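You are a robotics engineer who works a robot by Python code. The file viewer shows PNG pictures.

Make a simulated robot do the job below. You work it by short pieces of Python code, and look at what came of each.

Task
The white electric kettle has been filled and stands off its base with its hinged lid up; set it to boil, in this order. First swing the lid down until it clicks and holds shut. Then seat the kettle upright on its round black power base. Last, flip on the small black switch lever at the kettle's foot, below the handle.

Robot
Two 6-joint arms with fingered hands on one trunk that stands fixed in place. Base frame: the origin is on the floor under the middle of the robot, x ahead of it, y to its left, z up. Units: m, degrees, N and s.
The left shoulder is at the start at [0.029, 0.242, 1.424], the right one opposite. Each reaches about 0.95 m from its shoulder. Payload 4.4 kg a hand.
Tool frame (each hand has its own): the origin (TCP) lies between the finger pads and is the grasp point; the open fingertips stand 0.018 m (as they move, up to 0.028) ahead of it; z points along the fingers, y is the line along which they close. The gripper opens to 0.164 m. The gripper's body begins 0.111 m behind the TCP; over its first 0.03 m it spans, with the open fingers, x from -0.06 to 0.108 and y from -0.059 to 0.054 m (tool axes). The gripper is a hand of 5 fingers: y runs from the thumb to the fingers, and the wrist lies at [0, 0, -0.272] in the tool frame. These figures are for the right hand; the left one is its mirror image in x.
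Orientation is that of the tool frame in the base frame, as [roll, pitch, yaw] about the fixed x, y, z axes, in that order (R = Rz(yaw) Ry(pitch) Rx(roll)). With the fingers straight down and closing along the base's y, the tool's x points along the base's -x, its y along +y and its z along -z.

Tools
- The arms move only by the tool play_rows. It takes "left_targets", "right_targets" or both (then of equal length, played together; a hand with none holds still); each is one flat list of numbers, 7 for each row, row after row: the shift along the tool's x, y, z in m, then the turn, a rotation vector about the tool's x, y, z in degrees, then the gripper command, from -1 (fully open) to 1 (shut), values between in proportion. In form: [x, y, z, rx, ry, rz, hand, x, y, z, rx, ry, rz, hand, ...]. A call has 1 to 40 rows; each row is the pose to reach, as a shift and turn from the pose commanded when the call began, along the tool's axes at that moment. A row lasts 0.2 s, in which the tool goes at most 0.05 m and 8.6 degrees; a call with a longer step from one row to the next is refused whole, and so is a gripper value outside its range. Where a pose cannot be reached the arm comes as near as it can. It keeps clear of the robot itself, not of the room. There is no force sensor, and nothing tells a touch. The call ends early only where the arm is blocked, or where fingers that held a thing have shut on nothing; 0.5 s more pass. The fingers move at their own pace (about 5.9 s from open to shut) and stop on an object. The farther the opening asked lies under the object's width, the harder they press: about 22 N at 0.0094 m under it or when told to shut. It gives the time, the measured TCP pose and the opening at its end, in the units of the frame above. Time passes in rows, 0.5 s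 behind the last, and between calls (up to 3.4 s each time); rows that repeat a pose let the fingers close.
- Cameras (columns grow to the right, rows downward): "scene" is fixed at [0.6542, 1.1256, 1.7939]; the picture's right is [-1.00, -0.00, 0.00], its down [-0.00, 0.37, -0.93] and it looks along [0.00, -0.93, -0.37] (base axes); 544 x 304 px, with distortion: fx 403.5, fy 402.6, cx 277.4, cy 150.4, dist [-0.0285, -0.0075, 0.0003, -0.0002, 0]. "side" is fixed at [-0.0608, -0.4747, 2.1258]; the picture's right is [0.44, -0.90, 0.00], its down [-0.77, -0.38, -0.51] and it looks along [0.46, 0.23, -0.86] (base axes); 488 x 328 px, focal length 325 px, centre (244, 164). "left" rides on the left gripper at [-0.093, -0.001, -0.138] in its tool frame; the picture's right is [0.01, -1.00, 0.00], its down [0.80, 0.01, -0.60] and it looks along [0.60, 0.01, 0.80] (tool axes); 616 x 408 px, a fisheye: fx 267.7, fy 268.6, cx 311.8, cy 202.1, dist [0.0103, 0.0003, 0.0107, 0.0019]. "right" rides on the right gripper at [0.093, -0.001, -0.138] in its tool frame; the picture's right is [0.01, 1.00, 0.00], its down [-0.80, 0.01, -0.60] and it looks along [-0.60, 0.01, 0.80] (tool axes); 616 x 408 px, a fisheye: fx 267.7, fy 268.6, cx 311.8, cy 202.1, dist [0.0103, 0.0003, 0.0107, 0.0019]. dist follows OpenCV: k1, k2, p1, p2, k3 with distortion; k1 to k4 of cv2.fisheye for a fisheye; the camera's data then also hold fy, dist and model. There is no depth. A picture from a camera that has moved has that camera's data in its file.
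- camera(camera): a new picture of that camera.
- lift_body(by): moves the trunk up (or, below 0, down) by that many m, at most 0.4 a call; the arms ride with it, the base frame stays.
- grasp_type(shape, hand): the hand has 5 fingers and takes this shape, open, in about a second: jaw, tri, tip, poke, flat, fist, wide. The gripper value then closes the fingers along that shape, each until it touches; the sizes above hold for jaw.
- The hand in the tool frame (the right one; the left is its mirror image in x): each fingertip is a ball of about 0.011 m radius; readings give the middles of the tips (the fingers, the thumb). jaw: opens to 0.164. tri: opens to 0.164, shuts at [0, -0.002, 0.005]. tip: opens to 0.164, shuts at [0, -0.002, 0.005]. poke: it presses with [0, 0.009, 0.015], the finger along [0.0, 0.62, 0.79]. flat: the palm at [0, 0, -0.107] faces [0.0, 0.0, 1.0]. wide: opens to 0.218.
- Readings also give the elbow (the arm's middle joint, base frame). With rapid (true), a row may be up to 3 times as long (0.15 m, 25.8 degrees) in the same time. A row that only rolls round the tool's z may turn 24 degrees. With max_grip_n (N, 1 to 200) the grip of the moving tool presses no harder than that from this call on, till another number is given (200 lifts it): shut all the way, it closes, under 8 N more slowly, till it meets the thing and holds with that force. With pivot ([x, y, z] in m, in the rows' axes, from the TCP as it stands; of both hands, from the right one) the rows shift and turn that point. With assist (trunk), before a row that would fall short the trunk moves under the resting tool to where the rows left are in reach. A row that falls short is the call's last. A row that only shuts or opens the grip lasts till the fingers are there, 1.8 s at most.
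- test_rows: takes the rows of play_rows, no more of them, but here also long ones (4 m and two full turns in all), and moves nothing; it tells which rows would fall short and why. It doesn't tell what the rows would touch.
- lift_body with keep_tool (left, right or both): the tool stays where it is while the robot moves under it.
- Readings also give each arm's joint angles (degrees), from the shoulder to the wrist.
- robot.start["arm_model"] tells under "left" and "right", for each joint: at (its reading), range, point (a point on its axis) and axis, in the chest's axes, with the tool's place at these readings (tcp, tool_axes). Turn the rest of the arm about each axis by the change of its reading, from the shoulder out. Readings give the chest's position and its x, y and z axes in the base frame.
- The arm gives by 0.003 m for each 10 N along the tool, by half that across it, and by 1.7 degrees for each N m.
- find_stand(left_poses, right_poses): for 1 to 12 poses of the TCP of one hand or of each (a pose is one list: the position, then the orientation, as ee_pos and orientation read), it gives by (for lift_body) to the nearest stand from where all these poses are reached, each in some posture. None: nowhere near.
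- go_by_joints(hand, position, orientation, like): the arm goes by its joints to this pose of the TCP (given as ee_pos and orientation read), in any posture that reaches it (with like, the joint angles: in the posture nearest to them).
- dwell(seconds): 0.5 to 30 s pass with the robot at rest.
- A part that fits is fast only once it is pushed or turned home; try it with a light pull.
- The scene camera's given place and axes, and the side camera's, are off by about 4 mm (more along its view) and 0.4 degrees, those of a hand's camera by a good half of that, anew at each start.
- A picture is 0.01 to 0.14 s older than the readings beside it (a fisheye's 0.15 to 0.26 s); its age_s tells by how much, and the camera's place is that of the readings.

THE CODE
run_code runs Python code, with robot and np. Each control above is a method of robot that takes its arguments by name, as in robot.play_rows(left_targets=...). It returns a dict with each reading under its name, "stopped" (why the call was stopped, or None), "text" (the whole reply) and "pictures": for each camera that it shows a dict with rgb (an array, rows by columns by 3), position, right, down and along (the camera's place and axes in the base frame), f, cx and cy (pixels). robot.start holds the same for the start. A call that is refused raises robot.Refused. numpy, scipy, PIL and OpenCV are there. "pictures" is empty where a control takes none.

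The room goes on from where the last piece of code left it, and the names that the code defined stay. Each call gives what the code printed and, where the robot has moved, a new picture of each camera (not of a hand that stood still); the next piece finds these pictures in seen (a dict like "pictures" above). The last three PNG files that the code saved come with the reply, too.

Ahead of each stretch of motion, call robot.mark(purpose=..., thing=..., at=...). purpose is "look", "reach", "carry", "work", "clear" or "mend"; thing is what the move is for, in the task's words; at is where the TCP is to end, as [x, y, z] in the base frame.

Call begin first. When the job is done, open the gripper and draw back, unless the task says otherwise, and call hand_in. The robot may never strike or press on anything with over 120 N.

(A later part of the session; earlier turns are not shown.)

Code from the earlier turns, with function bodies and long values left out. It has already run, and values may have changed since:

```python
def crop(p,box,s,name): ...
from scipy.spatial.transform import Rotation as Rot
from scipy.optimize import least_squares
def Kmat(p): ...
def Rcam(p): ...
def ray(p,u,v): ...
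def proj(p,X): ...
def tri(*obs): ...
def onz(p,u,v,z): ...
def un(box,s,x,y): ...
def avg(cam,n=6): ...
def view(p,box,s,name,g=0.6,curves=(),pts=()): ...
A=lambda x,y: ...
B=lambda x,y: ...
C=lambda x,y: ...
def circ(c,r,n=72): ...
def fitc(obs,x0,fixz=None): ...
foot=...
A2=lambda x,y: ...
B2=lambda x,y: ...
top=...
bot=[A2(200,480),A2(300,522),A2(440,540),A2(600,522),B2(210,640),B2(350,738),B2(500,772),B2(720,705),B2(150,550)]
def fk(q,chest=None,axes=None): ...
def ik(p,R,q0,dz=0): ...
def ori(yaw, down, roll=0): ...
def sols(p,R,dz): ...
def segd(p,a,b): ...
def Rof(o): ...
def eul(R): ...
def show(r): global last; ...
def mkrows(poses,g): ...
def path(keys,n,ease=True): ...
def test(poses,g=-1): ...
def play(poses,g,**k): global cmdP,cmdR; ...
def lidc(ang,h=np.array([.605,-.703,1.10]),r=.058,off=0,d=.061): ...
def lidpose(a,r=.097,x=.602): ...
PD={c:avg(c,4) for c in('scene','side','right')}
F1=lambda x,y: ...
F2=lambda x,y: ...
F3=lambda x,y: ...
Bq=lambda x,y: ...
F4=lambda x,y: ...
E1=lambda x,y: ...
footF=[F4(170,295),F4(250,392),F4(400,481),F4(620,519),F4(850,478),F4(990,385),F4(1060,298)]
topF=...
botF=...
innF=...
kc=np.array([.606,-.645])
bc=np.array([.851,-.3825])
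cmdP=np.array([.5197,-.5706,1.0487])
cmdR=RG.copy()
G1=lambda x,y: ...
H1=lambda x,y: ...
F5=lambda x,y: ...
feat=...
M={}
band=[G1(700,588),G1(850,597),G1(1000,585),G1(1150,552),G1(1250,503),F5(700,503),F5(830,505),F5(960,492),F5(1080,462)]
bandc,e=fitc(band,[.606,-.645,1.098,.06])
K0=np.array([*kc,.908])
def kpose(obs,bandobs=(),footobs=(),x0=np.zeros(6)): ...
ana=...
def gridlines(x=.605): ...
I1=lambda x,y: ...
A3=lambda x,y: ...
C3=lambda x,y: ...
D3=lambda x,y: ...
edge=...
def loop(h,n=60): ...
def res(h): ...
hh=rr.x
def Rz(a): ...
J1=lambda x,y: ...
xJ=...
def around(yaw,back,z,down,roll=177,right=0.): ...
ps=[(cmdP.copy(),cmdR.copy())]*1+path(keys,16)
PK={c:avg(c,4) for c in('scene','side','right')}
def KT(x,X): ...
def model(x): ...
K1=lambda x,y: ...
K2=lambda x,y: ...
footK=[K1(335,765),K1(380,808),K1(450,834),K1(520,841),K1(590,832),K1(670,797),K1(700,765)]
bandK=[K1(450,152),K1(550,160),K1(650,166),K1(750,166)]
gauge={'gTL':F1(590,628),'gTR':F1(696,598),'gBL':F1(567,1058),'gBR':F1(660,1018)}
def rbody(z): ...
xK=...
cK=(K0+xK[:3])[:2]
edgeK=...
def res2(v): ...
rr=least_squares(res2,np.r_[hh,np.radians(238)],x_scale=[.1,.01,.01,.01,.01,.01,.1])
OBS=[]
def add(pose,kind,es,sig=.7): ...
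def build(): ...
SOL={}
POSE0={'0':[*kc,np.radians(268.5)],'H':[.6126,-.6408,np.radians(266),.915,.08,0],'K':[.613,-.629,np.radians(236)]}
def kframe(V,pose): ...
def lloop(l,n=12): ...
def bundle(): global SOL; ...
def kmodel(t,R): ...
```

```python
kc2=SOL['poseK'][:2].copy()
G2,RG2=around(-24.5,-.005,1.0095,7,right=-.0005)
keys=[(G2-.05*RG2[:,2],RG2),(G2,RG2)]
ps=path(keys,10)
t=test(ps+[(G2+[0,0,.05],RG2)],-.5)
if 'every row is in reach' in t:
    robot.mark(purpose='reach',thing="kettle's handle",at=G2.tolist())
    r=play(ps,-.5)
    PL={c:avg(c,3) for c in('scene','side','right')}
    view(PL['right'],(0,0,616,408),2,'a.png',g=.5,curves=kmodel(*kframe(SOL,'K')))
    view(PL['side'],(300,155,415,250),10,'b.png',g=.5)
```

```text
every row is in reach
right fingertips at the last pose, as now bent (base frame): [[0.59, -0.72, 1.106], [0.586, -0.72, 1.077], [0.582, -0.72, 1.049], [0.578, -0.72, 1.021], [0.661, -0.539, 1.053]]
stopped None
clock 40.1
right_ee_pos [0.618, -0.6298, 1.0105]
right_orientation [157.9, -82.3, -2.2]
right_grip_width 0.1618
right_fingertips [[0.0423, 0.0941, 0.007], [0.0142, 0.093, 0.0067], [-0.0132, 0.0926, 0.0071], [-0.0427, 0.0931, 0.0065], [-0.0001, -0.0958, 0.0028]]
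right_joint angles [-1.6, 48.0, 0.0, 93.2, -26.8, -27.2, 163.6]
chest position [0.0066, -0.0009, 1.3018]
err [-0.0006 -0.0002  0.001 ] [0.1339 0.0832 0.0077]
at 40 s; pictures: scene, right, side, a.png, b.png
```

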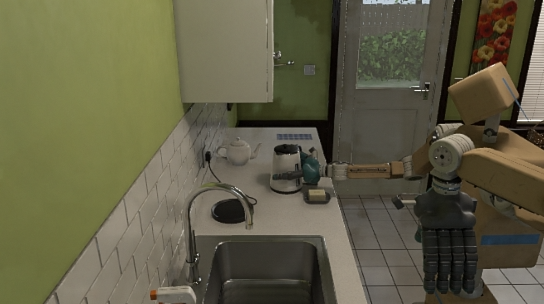

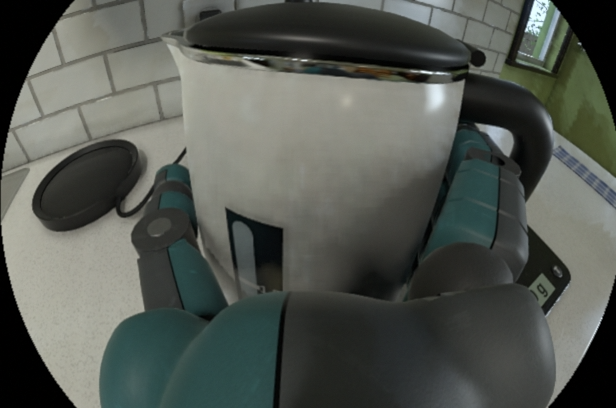

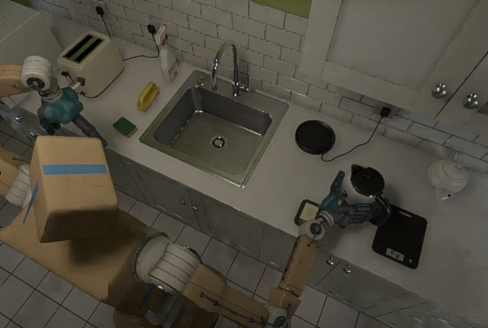

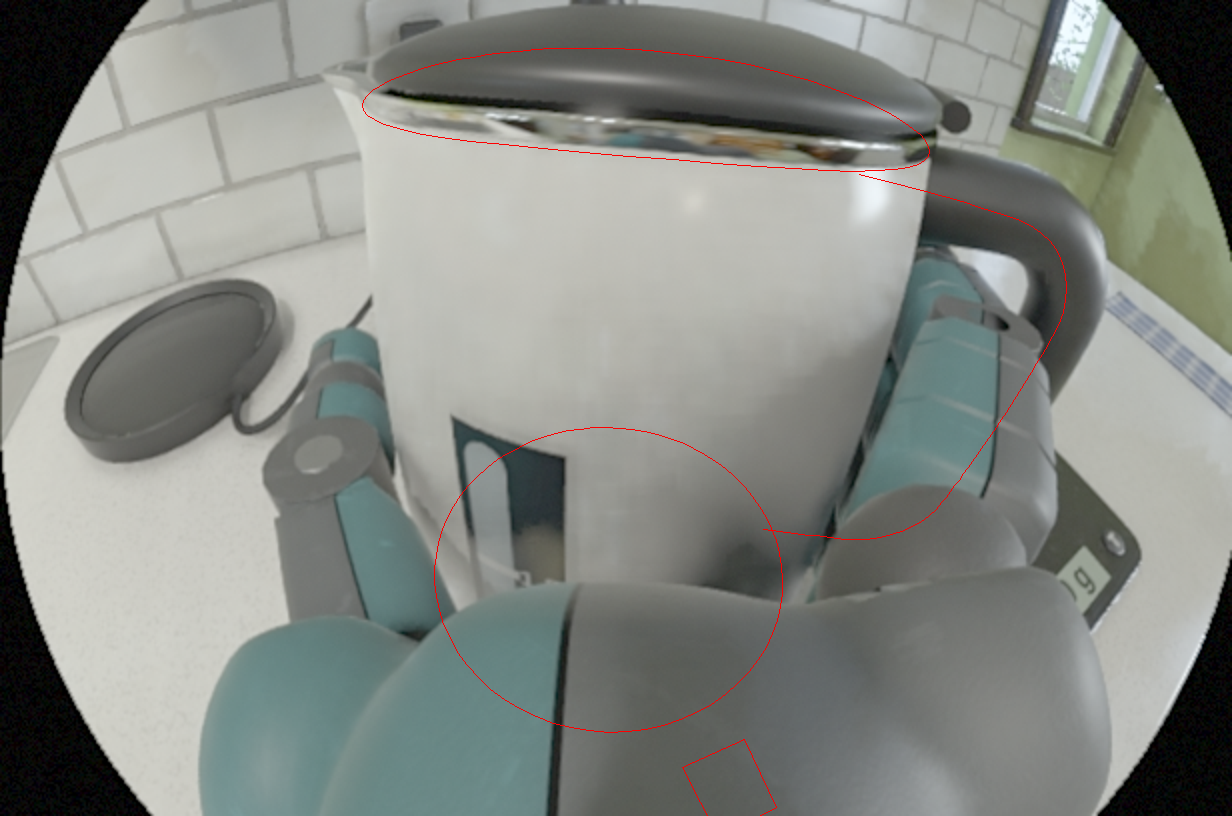

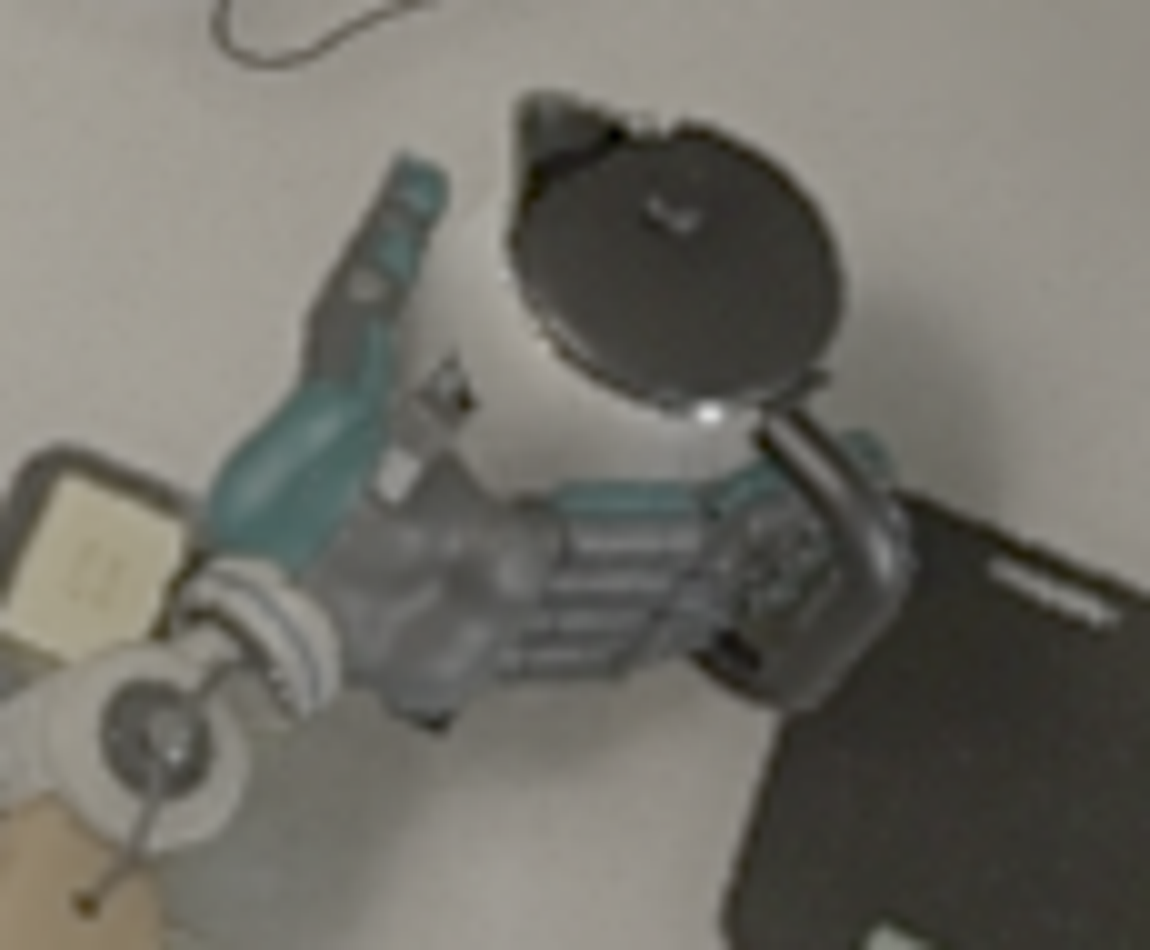

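```python
robot.mark(purpose='carry',thing='white electric kettle',at=[.854,-.383,1.028])
p1=G2+[0,0,.002]
s=np.arange(1,8)/7; s=.3*s+.7*(3*s**2-2*s**3)
ps=[(p1,RG2)]*4+[(p1+[0,0,.028*u],RG2) for u in s]
r=play(ps,[-.5]+[1]*10)
PM={c:avg(c,3) for c in('scene','side','right')}
ana(PL['right'],PM['right'],'a.png')
view(PM['scene'],(255,115,345,200),11,'b.png',curves=kmodel(*kframe(SOL,'K'))[:2])
view(PM['side'],(300,150,415,245),10,'c.png',g=.5)
```

```text
stopped None
clock 44.9
right_ee_pos [0.62, -0.6316, 1.0375]
right_orientation [159.2, -82.4, -3.5]
right_grip_width 0.1416
right_fingertips [[0.0426, 0.0811, 0.0069], [0.0139, 0.0814, 0.0063], [-0.0135, 0.0813, 0.0067], [-0.0432, 0.0814, 0.0075], [0.0003, -0.0801, 0.0051]]
right_joint angles [-2.0, 52.0, 0.0, 97.1, -21.3, -30.7, 161.9]
chest position [0.0085, -0.0025, 1.3016]
err [ 0.0014 -0.002  -0.002 ] [ 0.3018 -0.0253 -0.0036]
at 45 s; pictures: scene, right, side, a.png, b.png, c.png
```

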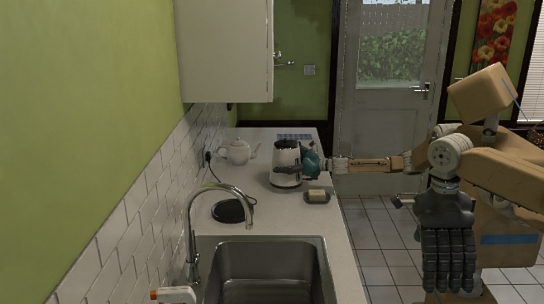

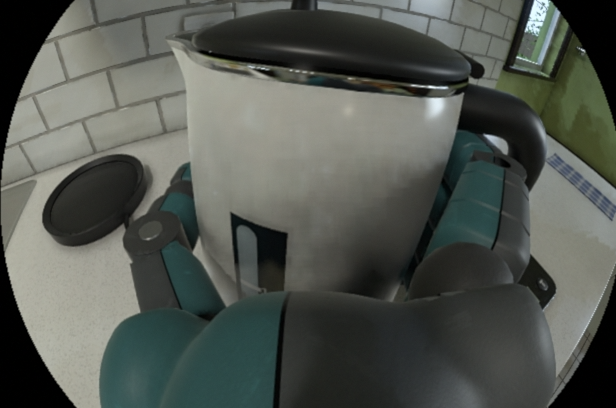

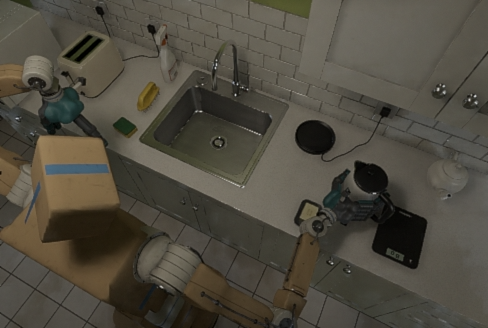

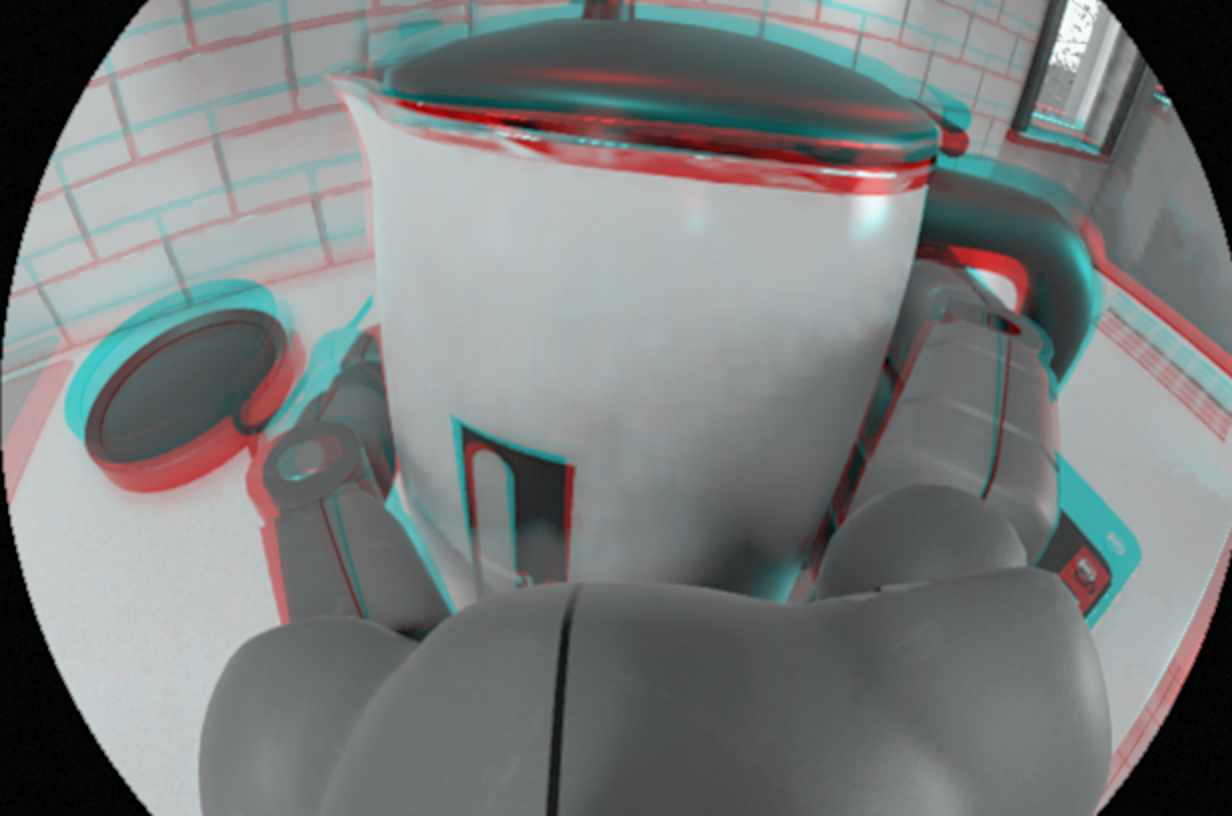

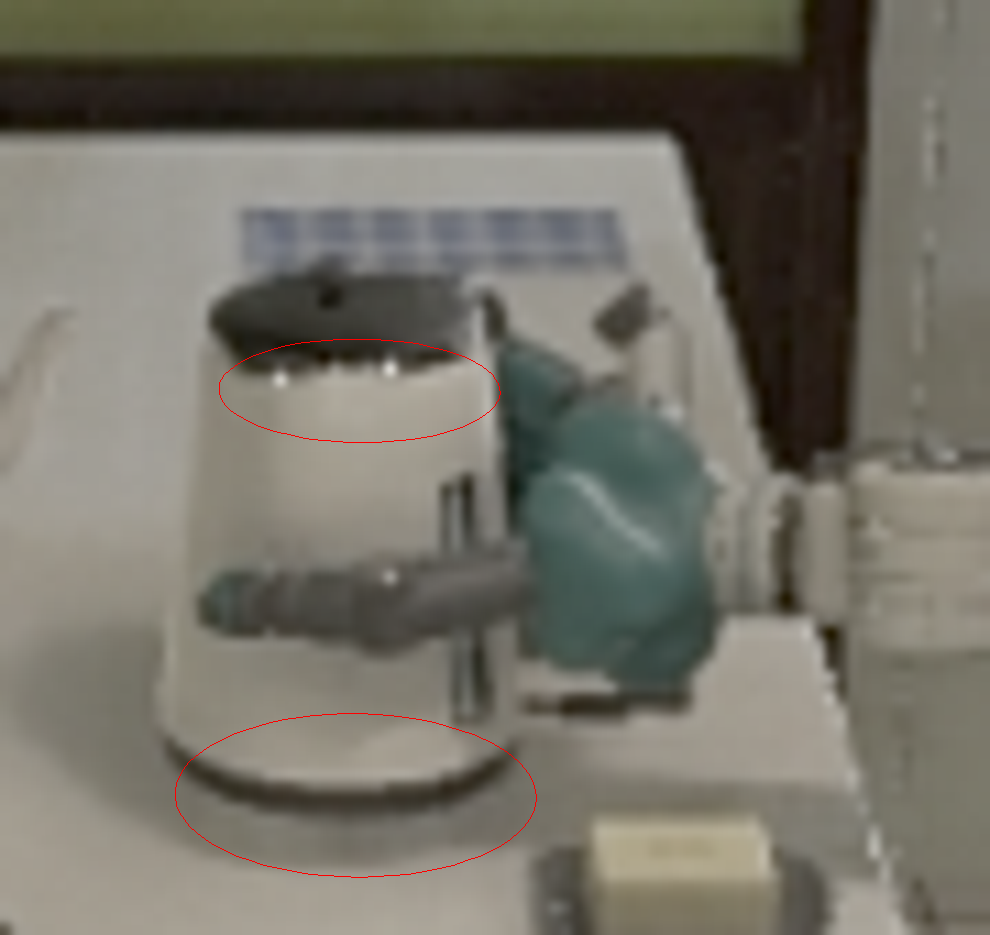

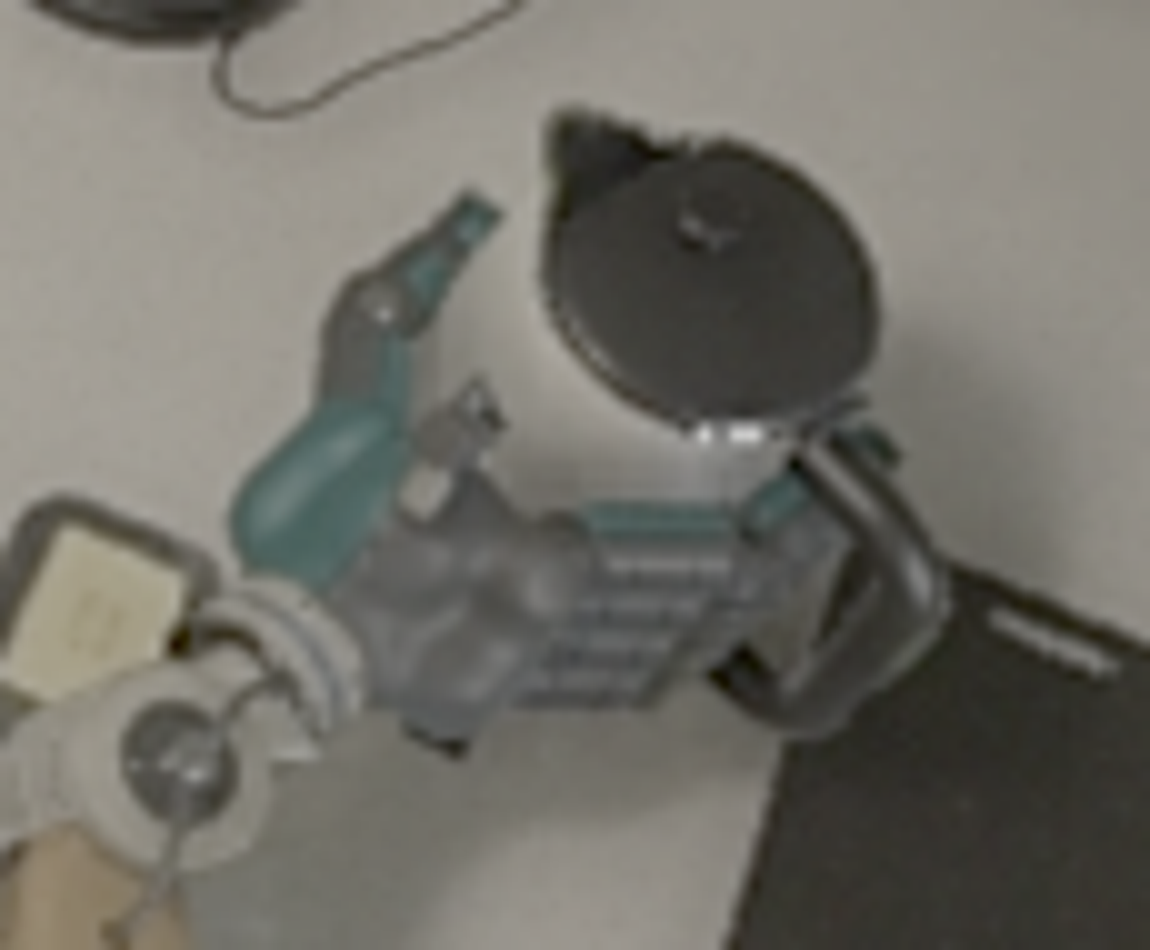

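```python
view(PL['right'],(150,0,560,250),3.4,'a.png',g=.5)
view(PM['right'],(150,0,560,250),3.4,'b.png',g=.5)
view(PM['right'],(30,140,160,260),9,'c.png',g=.5)
```

```text
at 45 s; pictures: a.png, b.png, c.png
```

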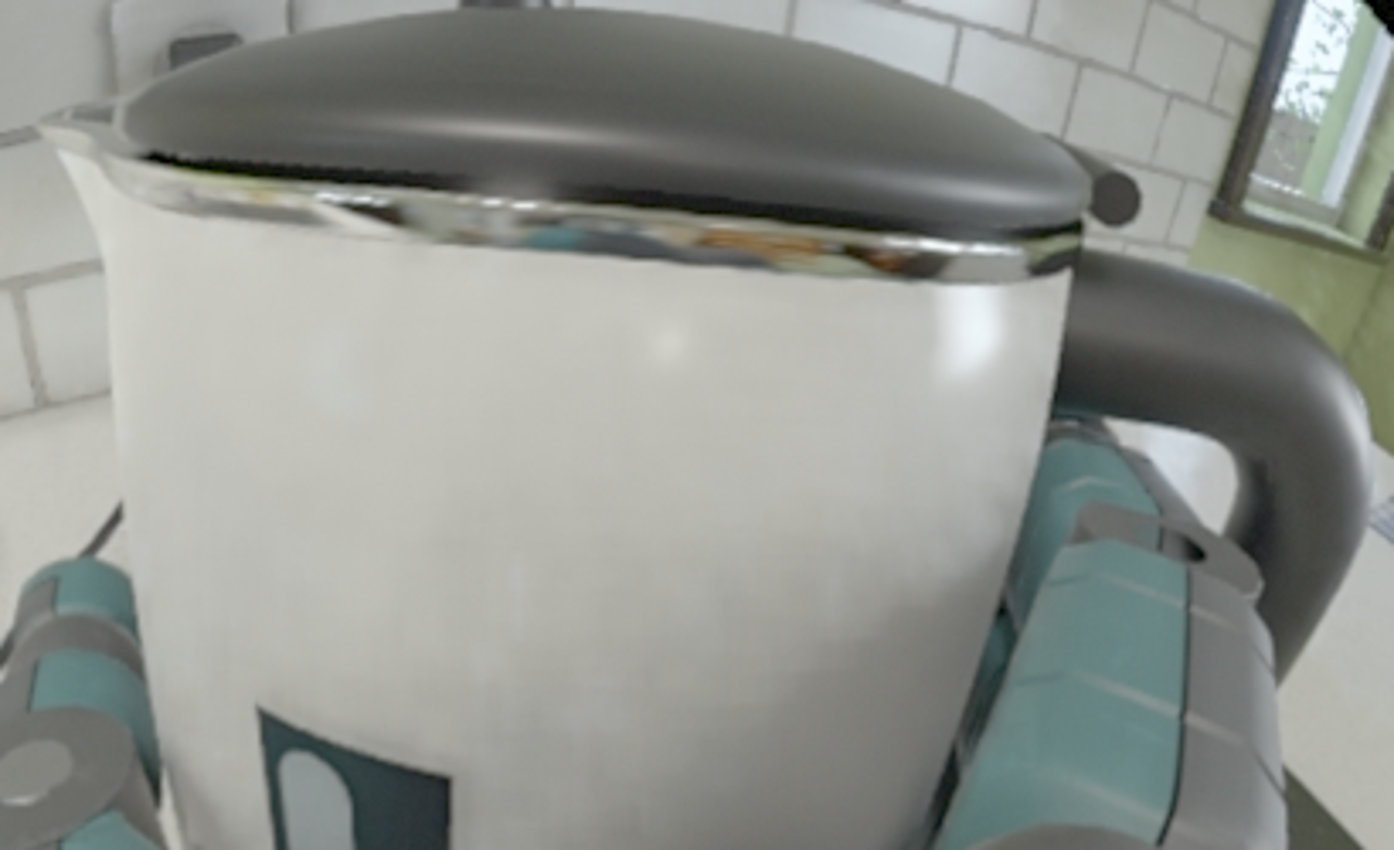

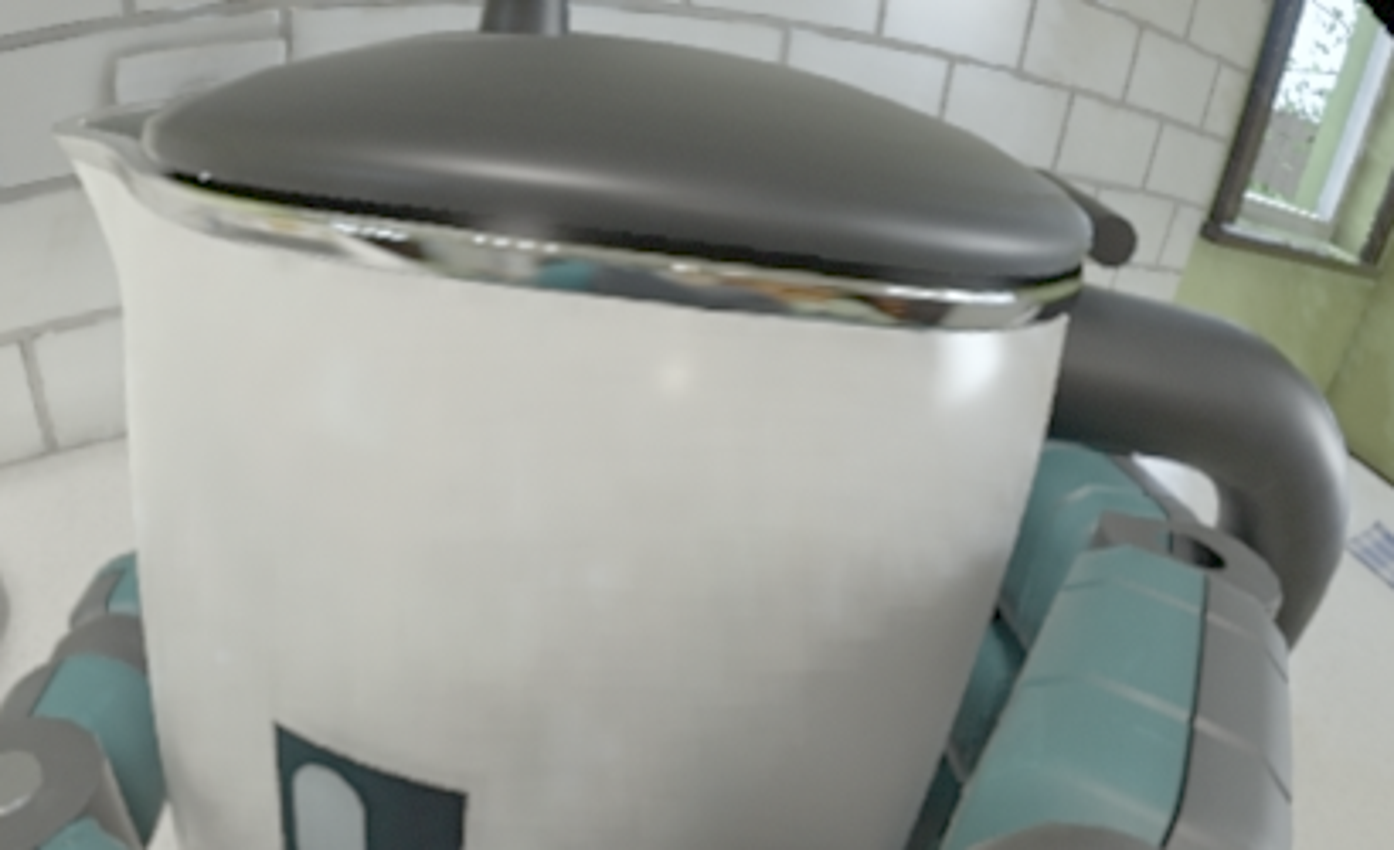

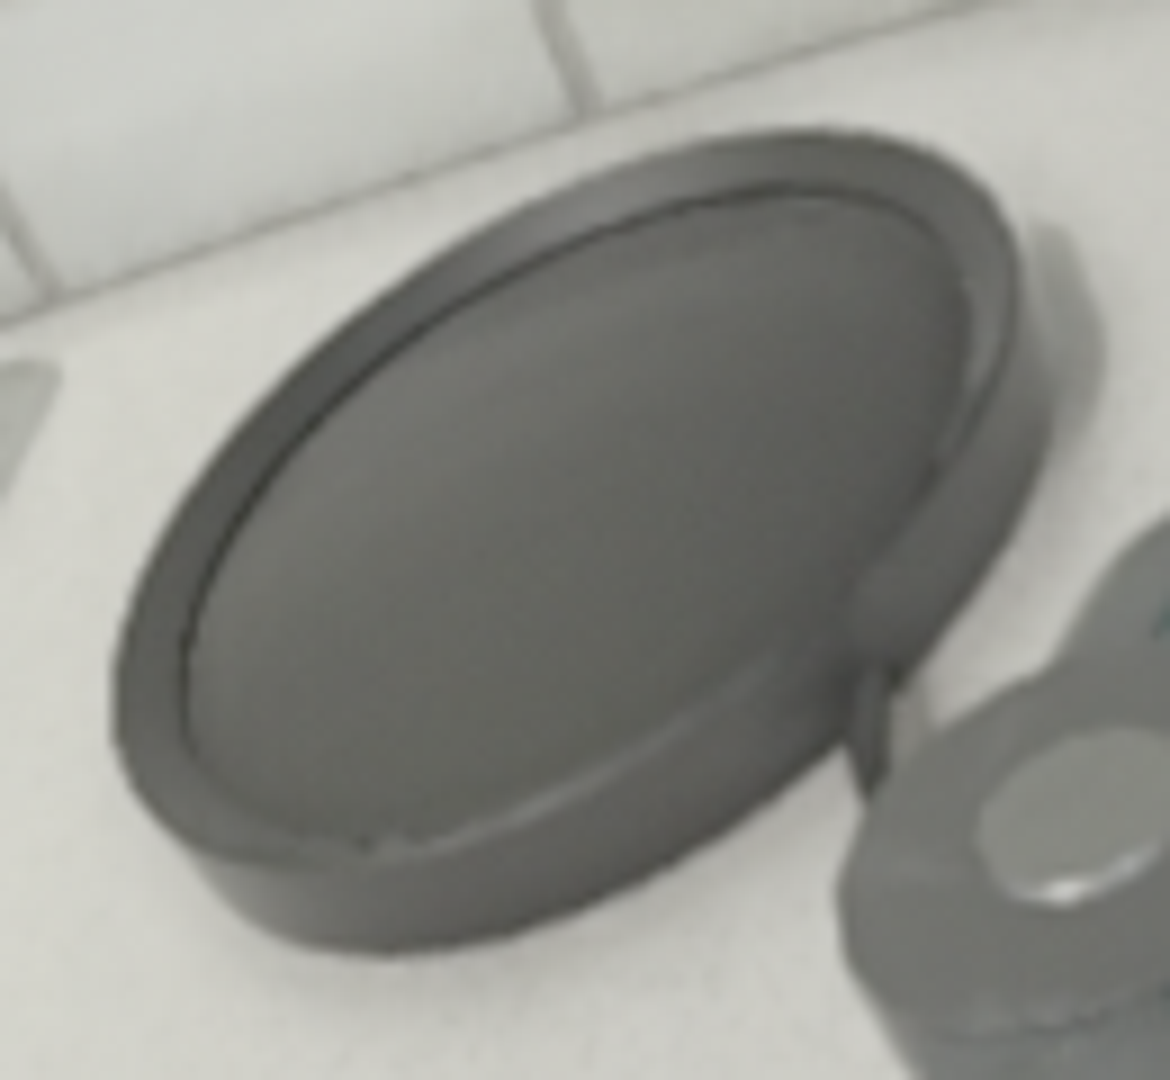

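```python
L1=lambda x,y:(PL['right'],*un((150,0),3.4,x,y))
M1=lambda x,y:(PM['right'],*un((150,0),3.4,x,y))
M2=lambda x,y:(PM['right'],*un((30,140),9,x,y))
M3=lambda x,y:(PM['scene'],*un((255,115),11,x,y))
M['hingeN']=K0+Rz(268.5)@[.063,-.015,.199]; M['tip']=K0+Rz(268.5)@[-.08,-.002,.196]
for k,e in {'gTL':L1(257,705),'gTR':L1(452,777),'hingeN':L1(1115,197),'hinge':L1(1046,140),'tip':L1(37,124)}.items(): add('K',k,e,.7)
add('K','hingeN',K1(829,127),.7); add('K','tip',K1(228,95),1.)
add('K','band',[L1(250,222),L1(450,245),L1(600,258),L1(750,268),L1(900,279),L1(1020,282)],.7)
add('K','loop',[L1(1130,256),L1(1250,286),L1(1335,360),L1(1372,460),L1(1350,555),L1(1305,640),L1(1150,423),L1(1215,438),L1(1238,480)],1.2)
FM={'gTL':(274,720),'gTR':(468,793),'hingeN':(1111,240),'hinge':(1042,176),'tip':(55,130)}
FMb=[(270,245),(450,276),(600,295),(750,312),(900,326),(1020,327)]
FMl=[(1130,294),(1240,328),(1315,395),(1350,490),(1338,565),(1308,622),(1150,455),(1200,470),(1218,500)]
for k,e in FM.items(): add('M',k,M1(*e),.7)
add('M','band',[M1(*e) for e in FMb],.7); add('M','loop',[M1(*e) for e in FMl],1.2)
add('M','foot',[M3(172,765),M3(240,803),M3(340,816),M3(440,802),M3(505,770)],.6)
add('B','btop',[M2(110,710),M2(150,560),M2(260,405),M2(440,252),M2(640,157),M2(820,128),M2(950,160),M2(1015,255),M2(1000,365),M2(150,820),M2(260,863)],.5)
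add('B','bbot',[M2(290,942),M2(400,956),M2(560,917),M2(720,835),M2(820,762),M2(960,615),M2(1040,470)],.5)
add('B','binn',[M2(183,690),M2(220,545),M2(330,400),M2(480,287),M2(640,215),M2(800,189),M2(920,215)],.5)
POSE0['M']=[.618,-.628,np.radians(237),.932,.02,0]
bundle()
tM,RM=kframe(SOL,'M'); M_P=np.array(last['right_ee_pos']); M_R=Rof(last['right_orientation'])
print(tM,np.degrees(SOL['poseM'][4:]))
```

```text
rms 0.5041665502440542
zc [0.9111] 
foot [0.0793] 
band [0.0593 0.1893] 
loop [0.1244 0.1759 0.0364 0.0298 0.0112] 
bc [ 0.8454 -0.382 ] 
btop [0.0891 0.0195] 
bbot [0.0889] 
binn [0.0792 0.0131] 
mount [-0.0002  0.0009 -0.0011 -0.0034  0.0015  0.0006] 
pose0 [ 0.6033 -0.6422  4.7171] 270.3
radial [ 0.0007 -0.0005  0.0037 -0.0002  0.0036  0.0019] 
None [ 0.0001 -0.0004 -0.0023 -0.0037 -0.0002 -0.0105] 
stem [-0.0126  0.      0.2042] 
poseH [ 0.6098 -0.6389  4.6664  0.9174  0.0788 -0.0102] 267.4
cornerFar [-0.0428  0.0389  0.1968] 
cornerNear [-0.0434 -0.0402  0.1946] 
spout [-0.0757  0.0002  0.1937] 
hinge [0.0619 0.0138 0.1977] 
knob [-0.0126 -0.      0.2183] 
gTL [-0.0251 -0.0616  0.1418] 
gTR [-0.0032 -0.0664  0.1416] 
gBL [-0.0295 -0.0727  0.0322] 
gBR [-0.0038 -0.0776  0.0305] 
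sNO [ 0.0523 -0.1146  0.0187] 
sFO [ 0.0715 -0.103   0.0186] 
sNI [ 0.0377 -0.0913  0.0197] 
sFI [ 0.0587 -0.0789  0.0183] 
sRoot [ 0.0386 -0.0647  0.0138] 
poseK [ 0.6116 -0.6276  4.1462] 237.6
hingeN [ 0.0612 -0.0148  0.1958] 
tip [-0.0775 -0.0081  0.1923] 
poseM [ 0.6148 -0.6258  4.1574  0.9358  0.034  -0.0077] 238.2
[ 0.6148 -0.6258  0.9358] [ 1.946  -0.4417]
at 45 s; pictures: none, as the robot has not moved
```

```python
def tcp_for(t,az,tk=None,Rk=None,P=None,R=None):
    D=Rz(az)@Rk.T; return np.array(t)+D@(P-tk),D@R
bcS=SOL['bc'].copy()
pT,RT=tcp_for([*bcS,.946],247,tM,RM,M_P,M_R); pT=pT-[.0025,-.001,-.0025]
def mixR(a,b,s): return a@Rot.from_rotvec(s*Rot.from_matrix(a.T@b).as_rotvec()).as_matrix()
n=26; ps=[]
for i in range(1,n+1):
    u=i/n; s=3*u**2-2*u**3
    ps.append((cmdP+(pT-cmdP)*s+[0,0,.026*np.sin(np.pi*u)**1.5 if u<1 else 0],mixR(cmdR,RT,s)))
t=test(ps,1)
if 'every row is in reach' in t:
    robot.mark(purpose='carry',thing='white electric kettle',at=(pT-[0,0,.024]).tolist())
    r=play(ps,1)
    PN={c:avg(c,4) for c in('scene','side','right')}
    ana(PM['right'],PN['right'],'a.png')
    view(PN['scene'],(190,130,290,235),10,'b.png',g=.55)
    view(PN['side'],(275,75,375,175),10,'c.png',g=.5)
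```

```text
every row is in reach
right fingertips at the last pose, as now bent (base frame): [[0.841, -0.46, 1.098], [0.837, -0.462, 1.069], [0.833, -0.463, 1.041], [0.829, -0.464, 1.013], [0.875, -0.307, 1.042]]
stopped None
clock 50.9
right_ee_pos [0.8491, -0.3838, 1.0495]
right_orientation [146.3, -81.7, 18.1]
right_grip_width 0.1417
right_fingertips [[0.0434, 0.0803, 0.0073], [0.0143, 0.0793, 0.0066], [-0.0144, 0.0799, 0.0072], [-0.0433, 0.0806, 0.0067], [0.0003, -0.0801, 0.0051]]
right_joint angles [34.4, 17.3, 0.0, 69.8, -29.0, -27.9, 131.1]
chest position [0.0125, -0.0003, 1.3024]
err [-0.0001 -0.0014 -0.0008] [0.1061 0.1816 0.0218]
at 51 s; pictures: scene, right, side, a.png, b.png, c.png
```

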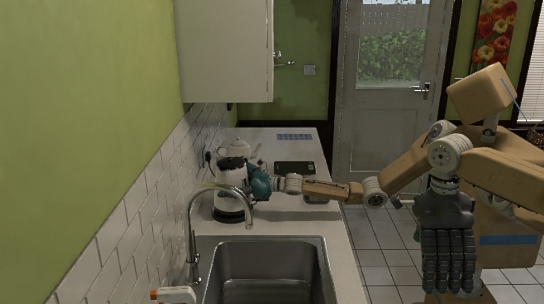

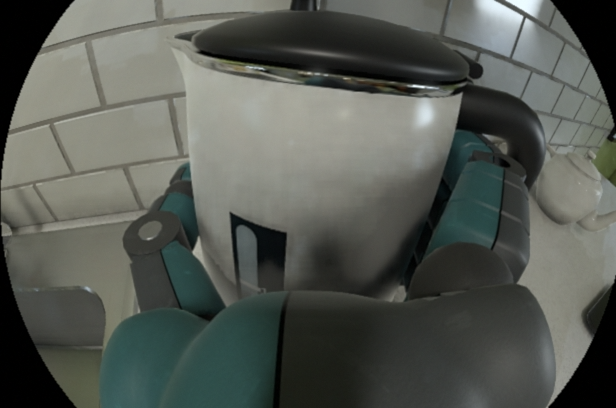

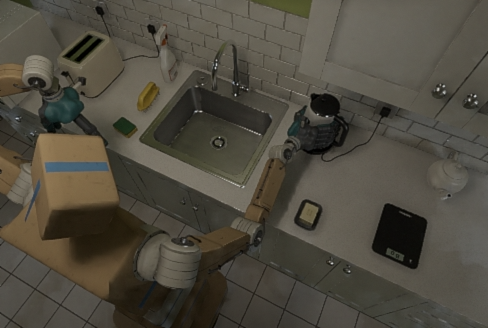

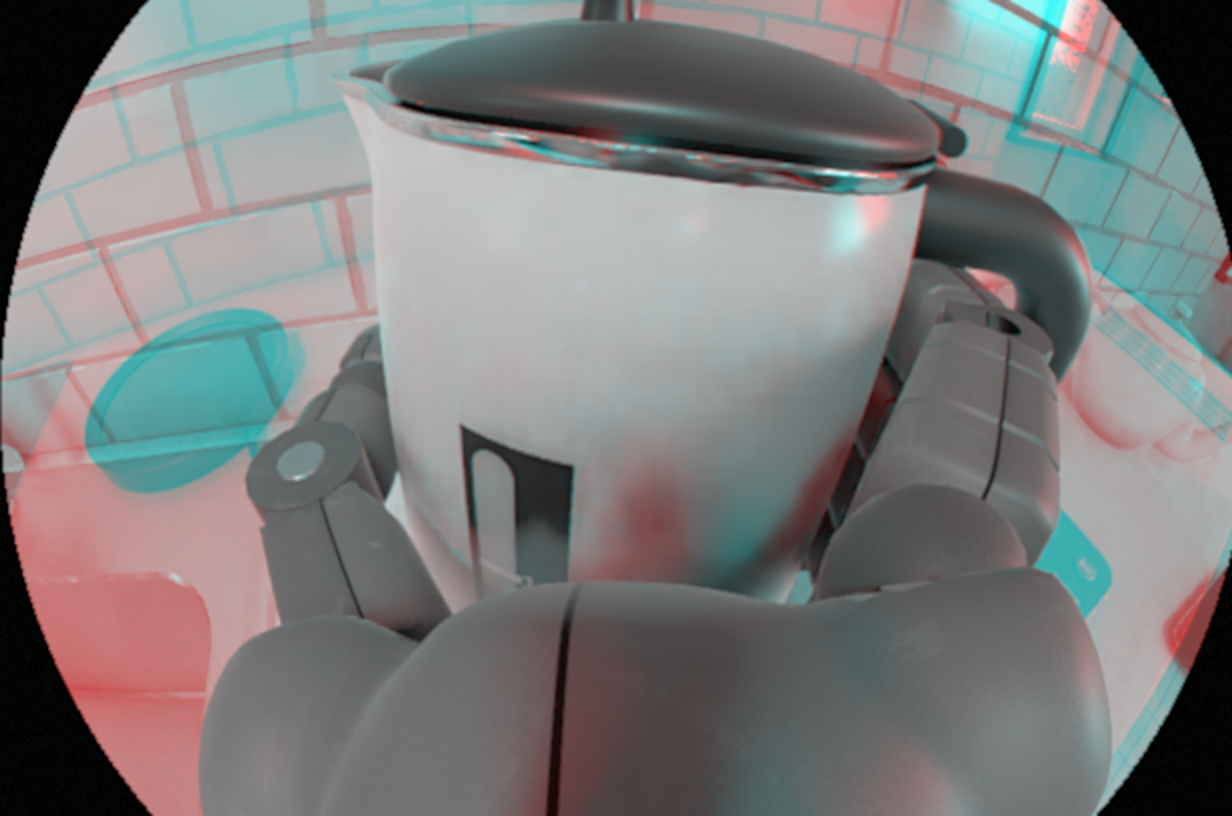

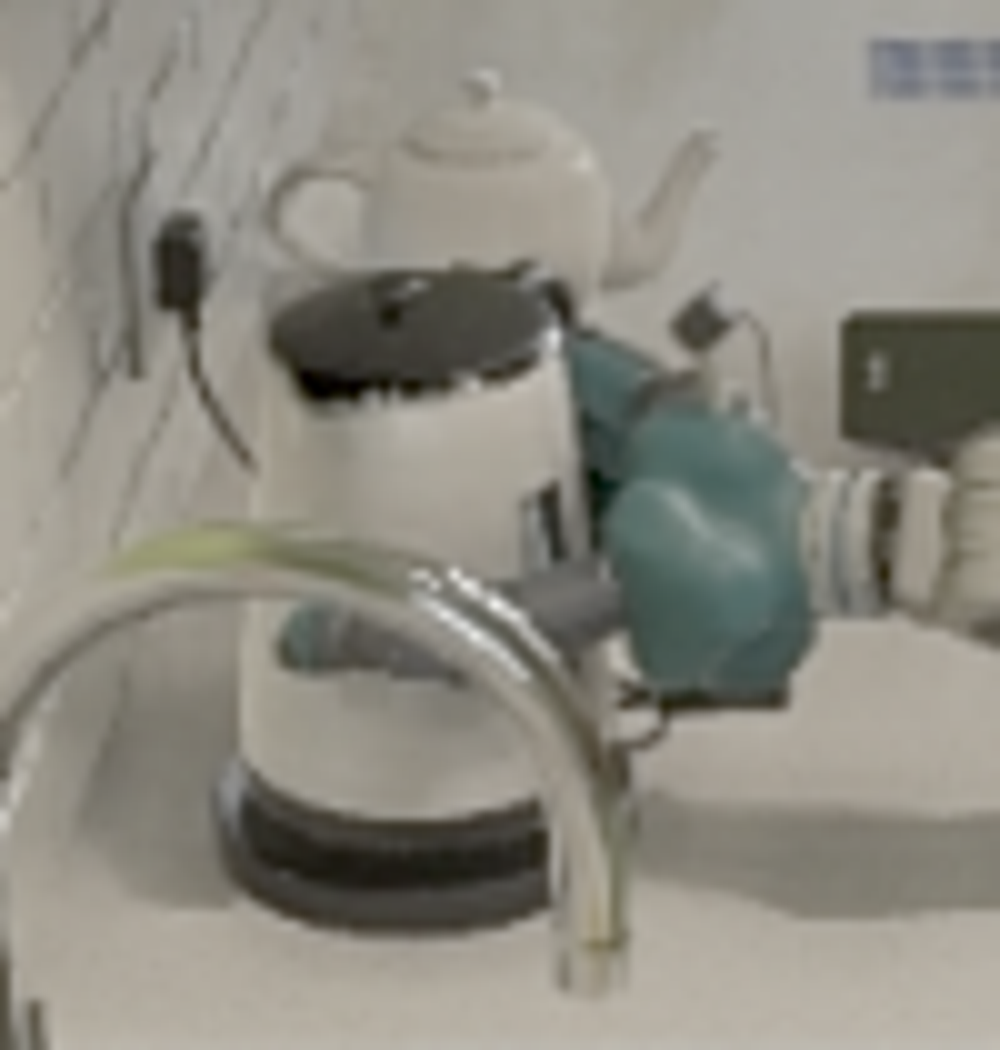

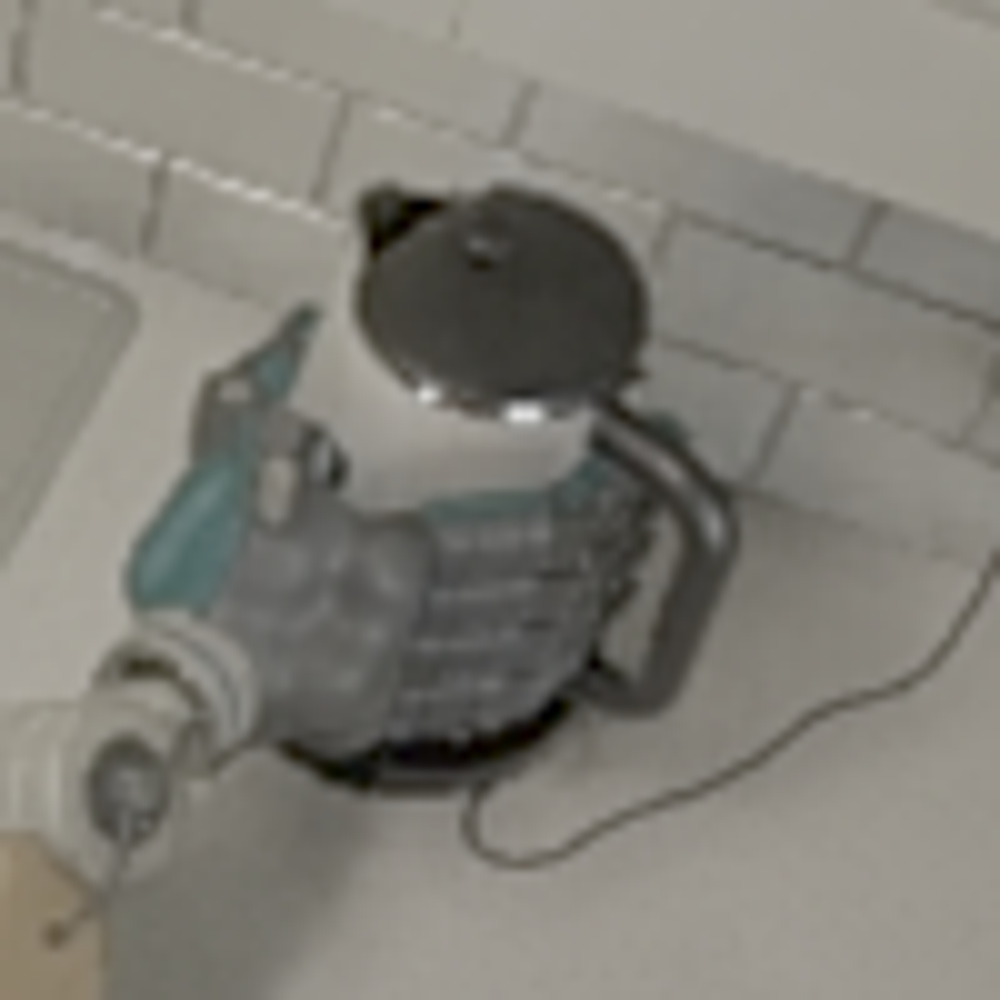

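```python
N1=lambda x,y:(PN['right'],*un((150,0),3.4,x-2,y))
N2=lambda x,y:(PN['side'],*un((275,75),10,x,y))
N3=lambda x,y:(PN['scene'],*un((190,130),10,x,y))
for k,e in FM.items(): add('N',k,N1(*e),1.)
add('N','band',[N1(*e) for e in FMb],1.); add('N','loop',[N1(*e) for e in FMl],1.5)
add('N','loop',[N2(680,450),N2(738,520),N2(712,610),N2(685,680),N2(640,718),N2(590,700),N2(660,610),N2(680,550),N2(630,470)],.8)
add('N','knob',[N2(492,245),N3(397,288)],1.)
POSE0['N']=[.843,-.382,np.radians(247),.948,0,0]
import io,contextlib
with contextlib.redirect_stdout(io.StringIO()): bundle()
print(SOL['poseN'],np.degrees(SOL['poseN'][[2,4,5]]),SOL['bc'],SOL['zc'],SOL['binn'],SOL['btop'])
N_P=np.array(last['right_ee_pos']); N_R=Rof(last['right_orientation']); tM,RM=kframe(SOL,'M')
print('by arm',N_P+N_R@M_R.T@(tM-M_P))
def corr(p):
    e=(SOL.get(id(p),0)+SOL['mount']) if p.get('model')=='fisheye' else SOL[str(p.get('model'))]
    Rc=Rcam(p).T; R2=Rc@Rot.from_rotvec(e[3:]).as_matrix(); return dict(p,position=p['position']+Rc@e[:3],right=R2[:,0],down=R2[:,1],along=R2[:,2])
def bmodel(): z=SOL['zc'][0]; return [circ([*SOL['bc'],z],SOL['bbot'][0]),circ([*SOL['bc'],z+SOL['btop'][1]],SOL['btop'][0])]
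tN,RN=kframe(SOL,'N'); white=circ([0,0,.013],.0815)
view(corr(PN['scene']),(200,150,275,230),13,'a.png',g=.55,curves=kmodel(tN,RN)+bmodel()+[white@RN.T+tN])
t0,R0=kframe(SOL,'0')
view(corr(PD['scene']),(255,130,330,200),13,'b.png',g=.55,curves=kmodel(t0,R0)+[white@R0.T+t0])
view(corr(PN['side']),(275,75,375,175),10,'c.png',g=.5,curves=kmodel(tN,RN)+bmodel())
```

```text
[ 0.8445 -0.3803  4.311   0.9478  0.0009  0.0009] [247.0035   0.0515   0.0492] [ 0.8459 -0.3822] [0.9111] [0.0793 0.0131] [0.0892 0.0195]
by arm [ 0.8427 -0.3824  0.9477]
at 51 s; pictures: a.png, b.png, c.png
```

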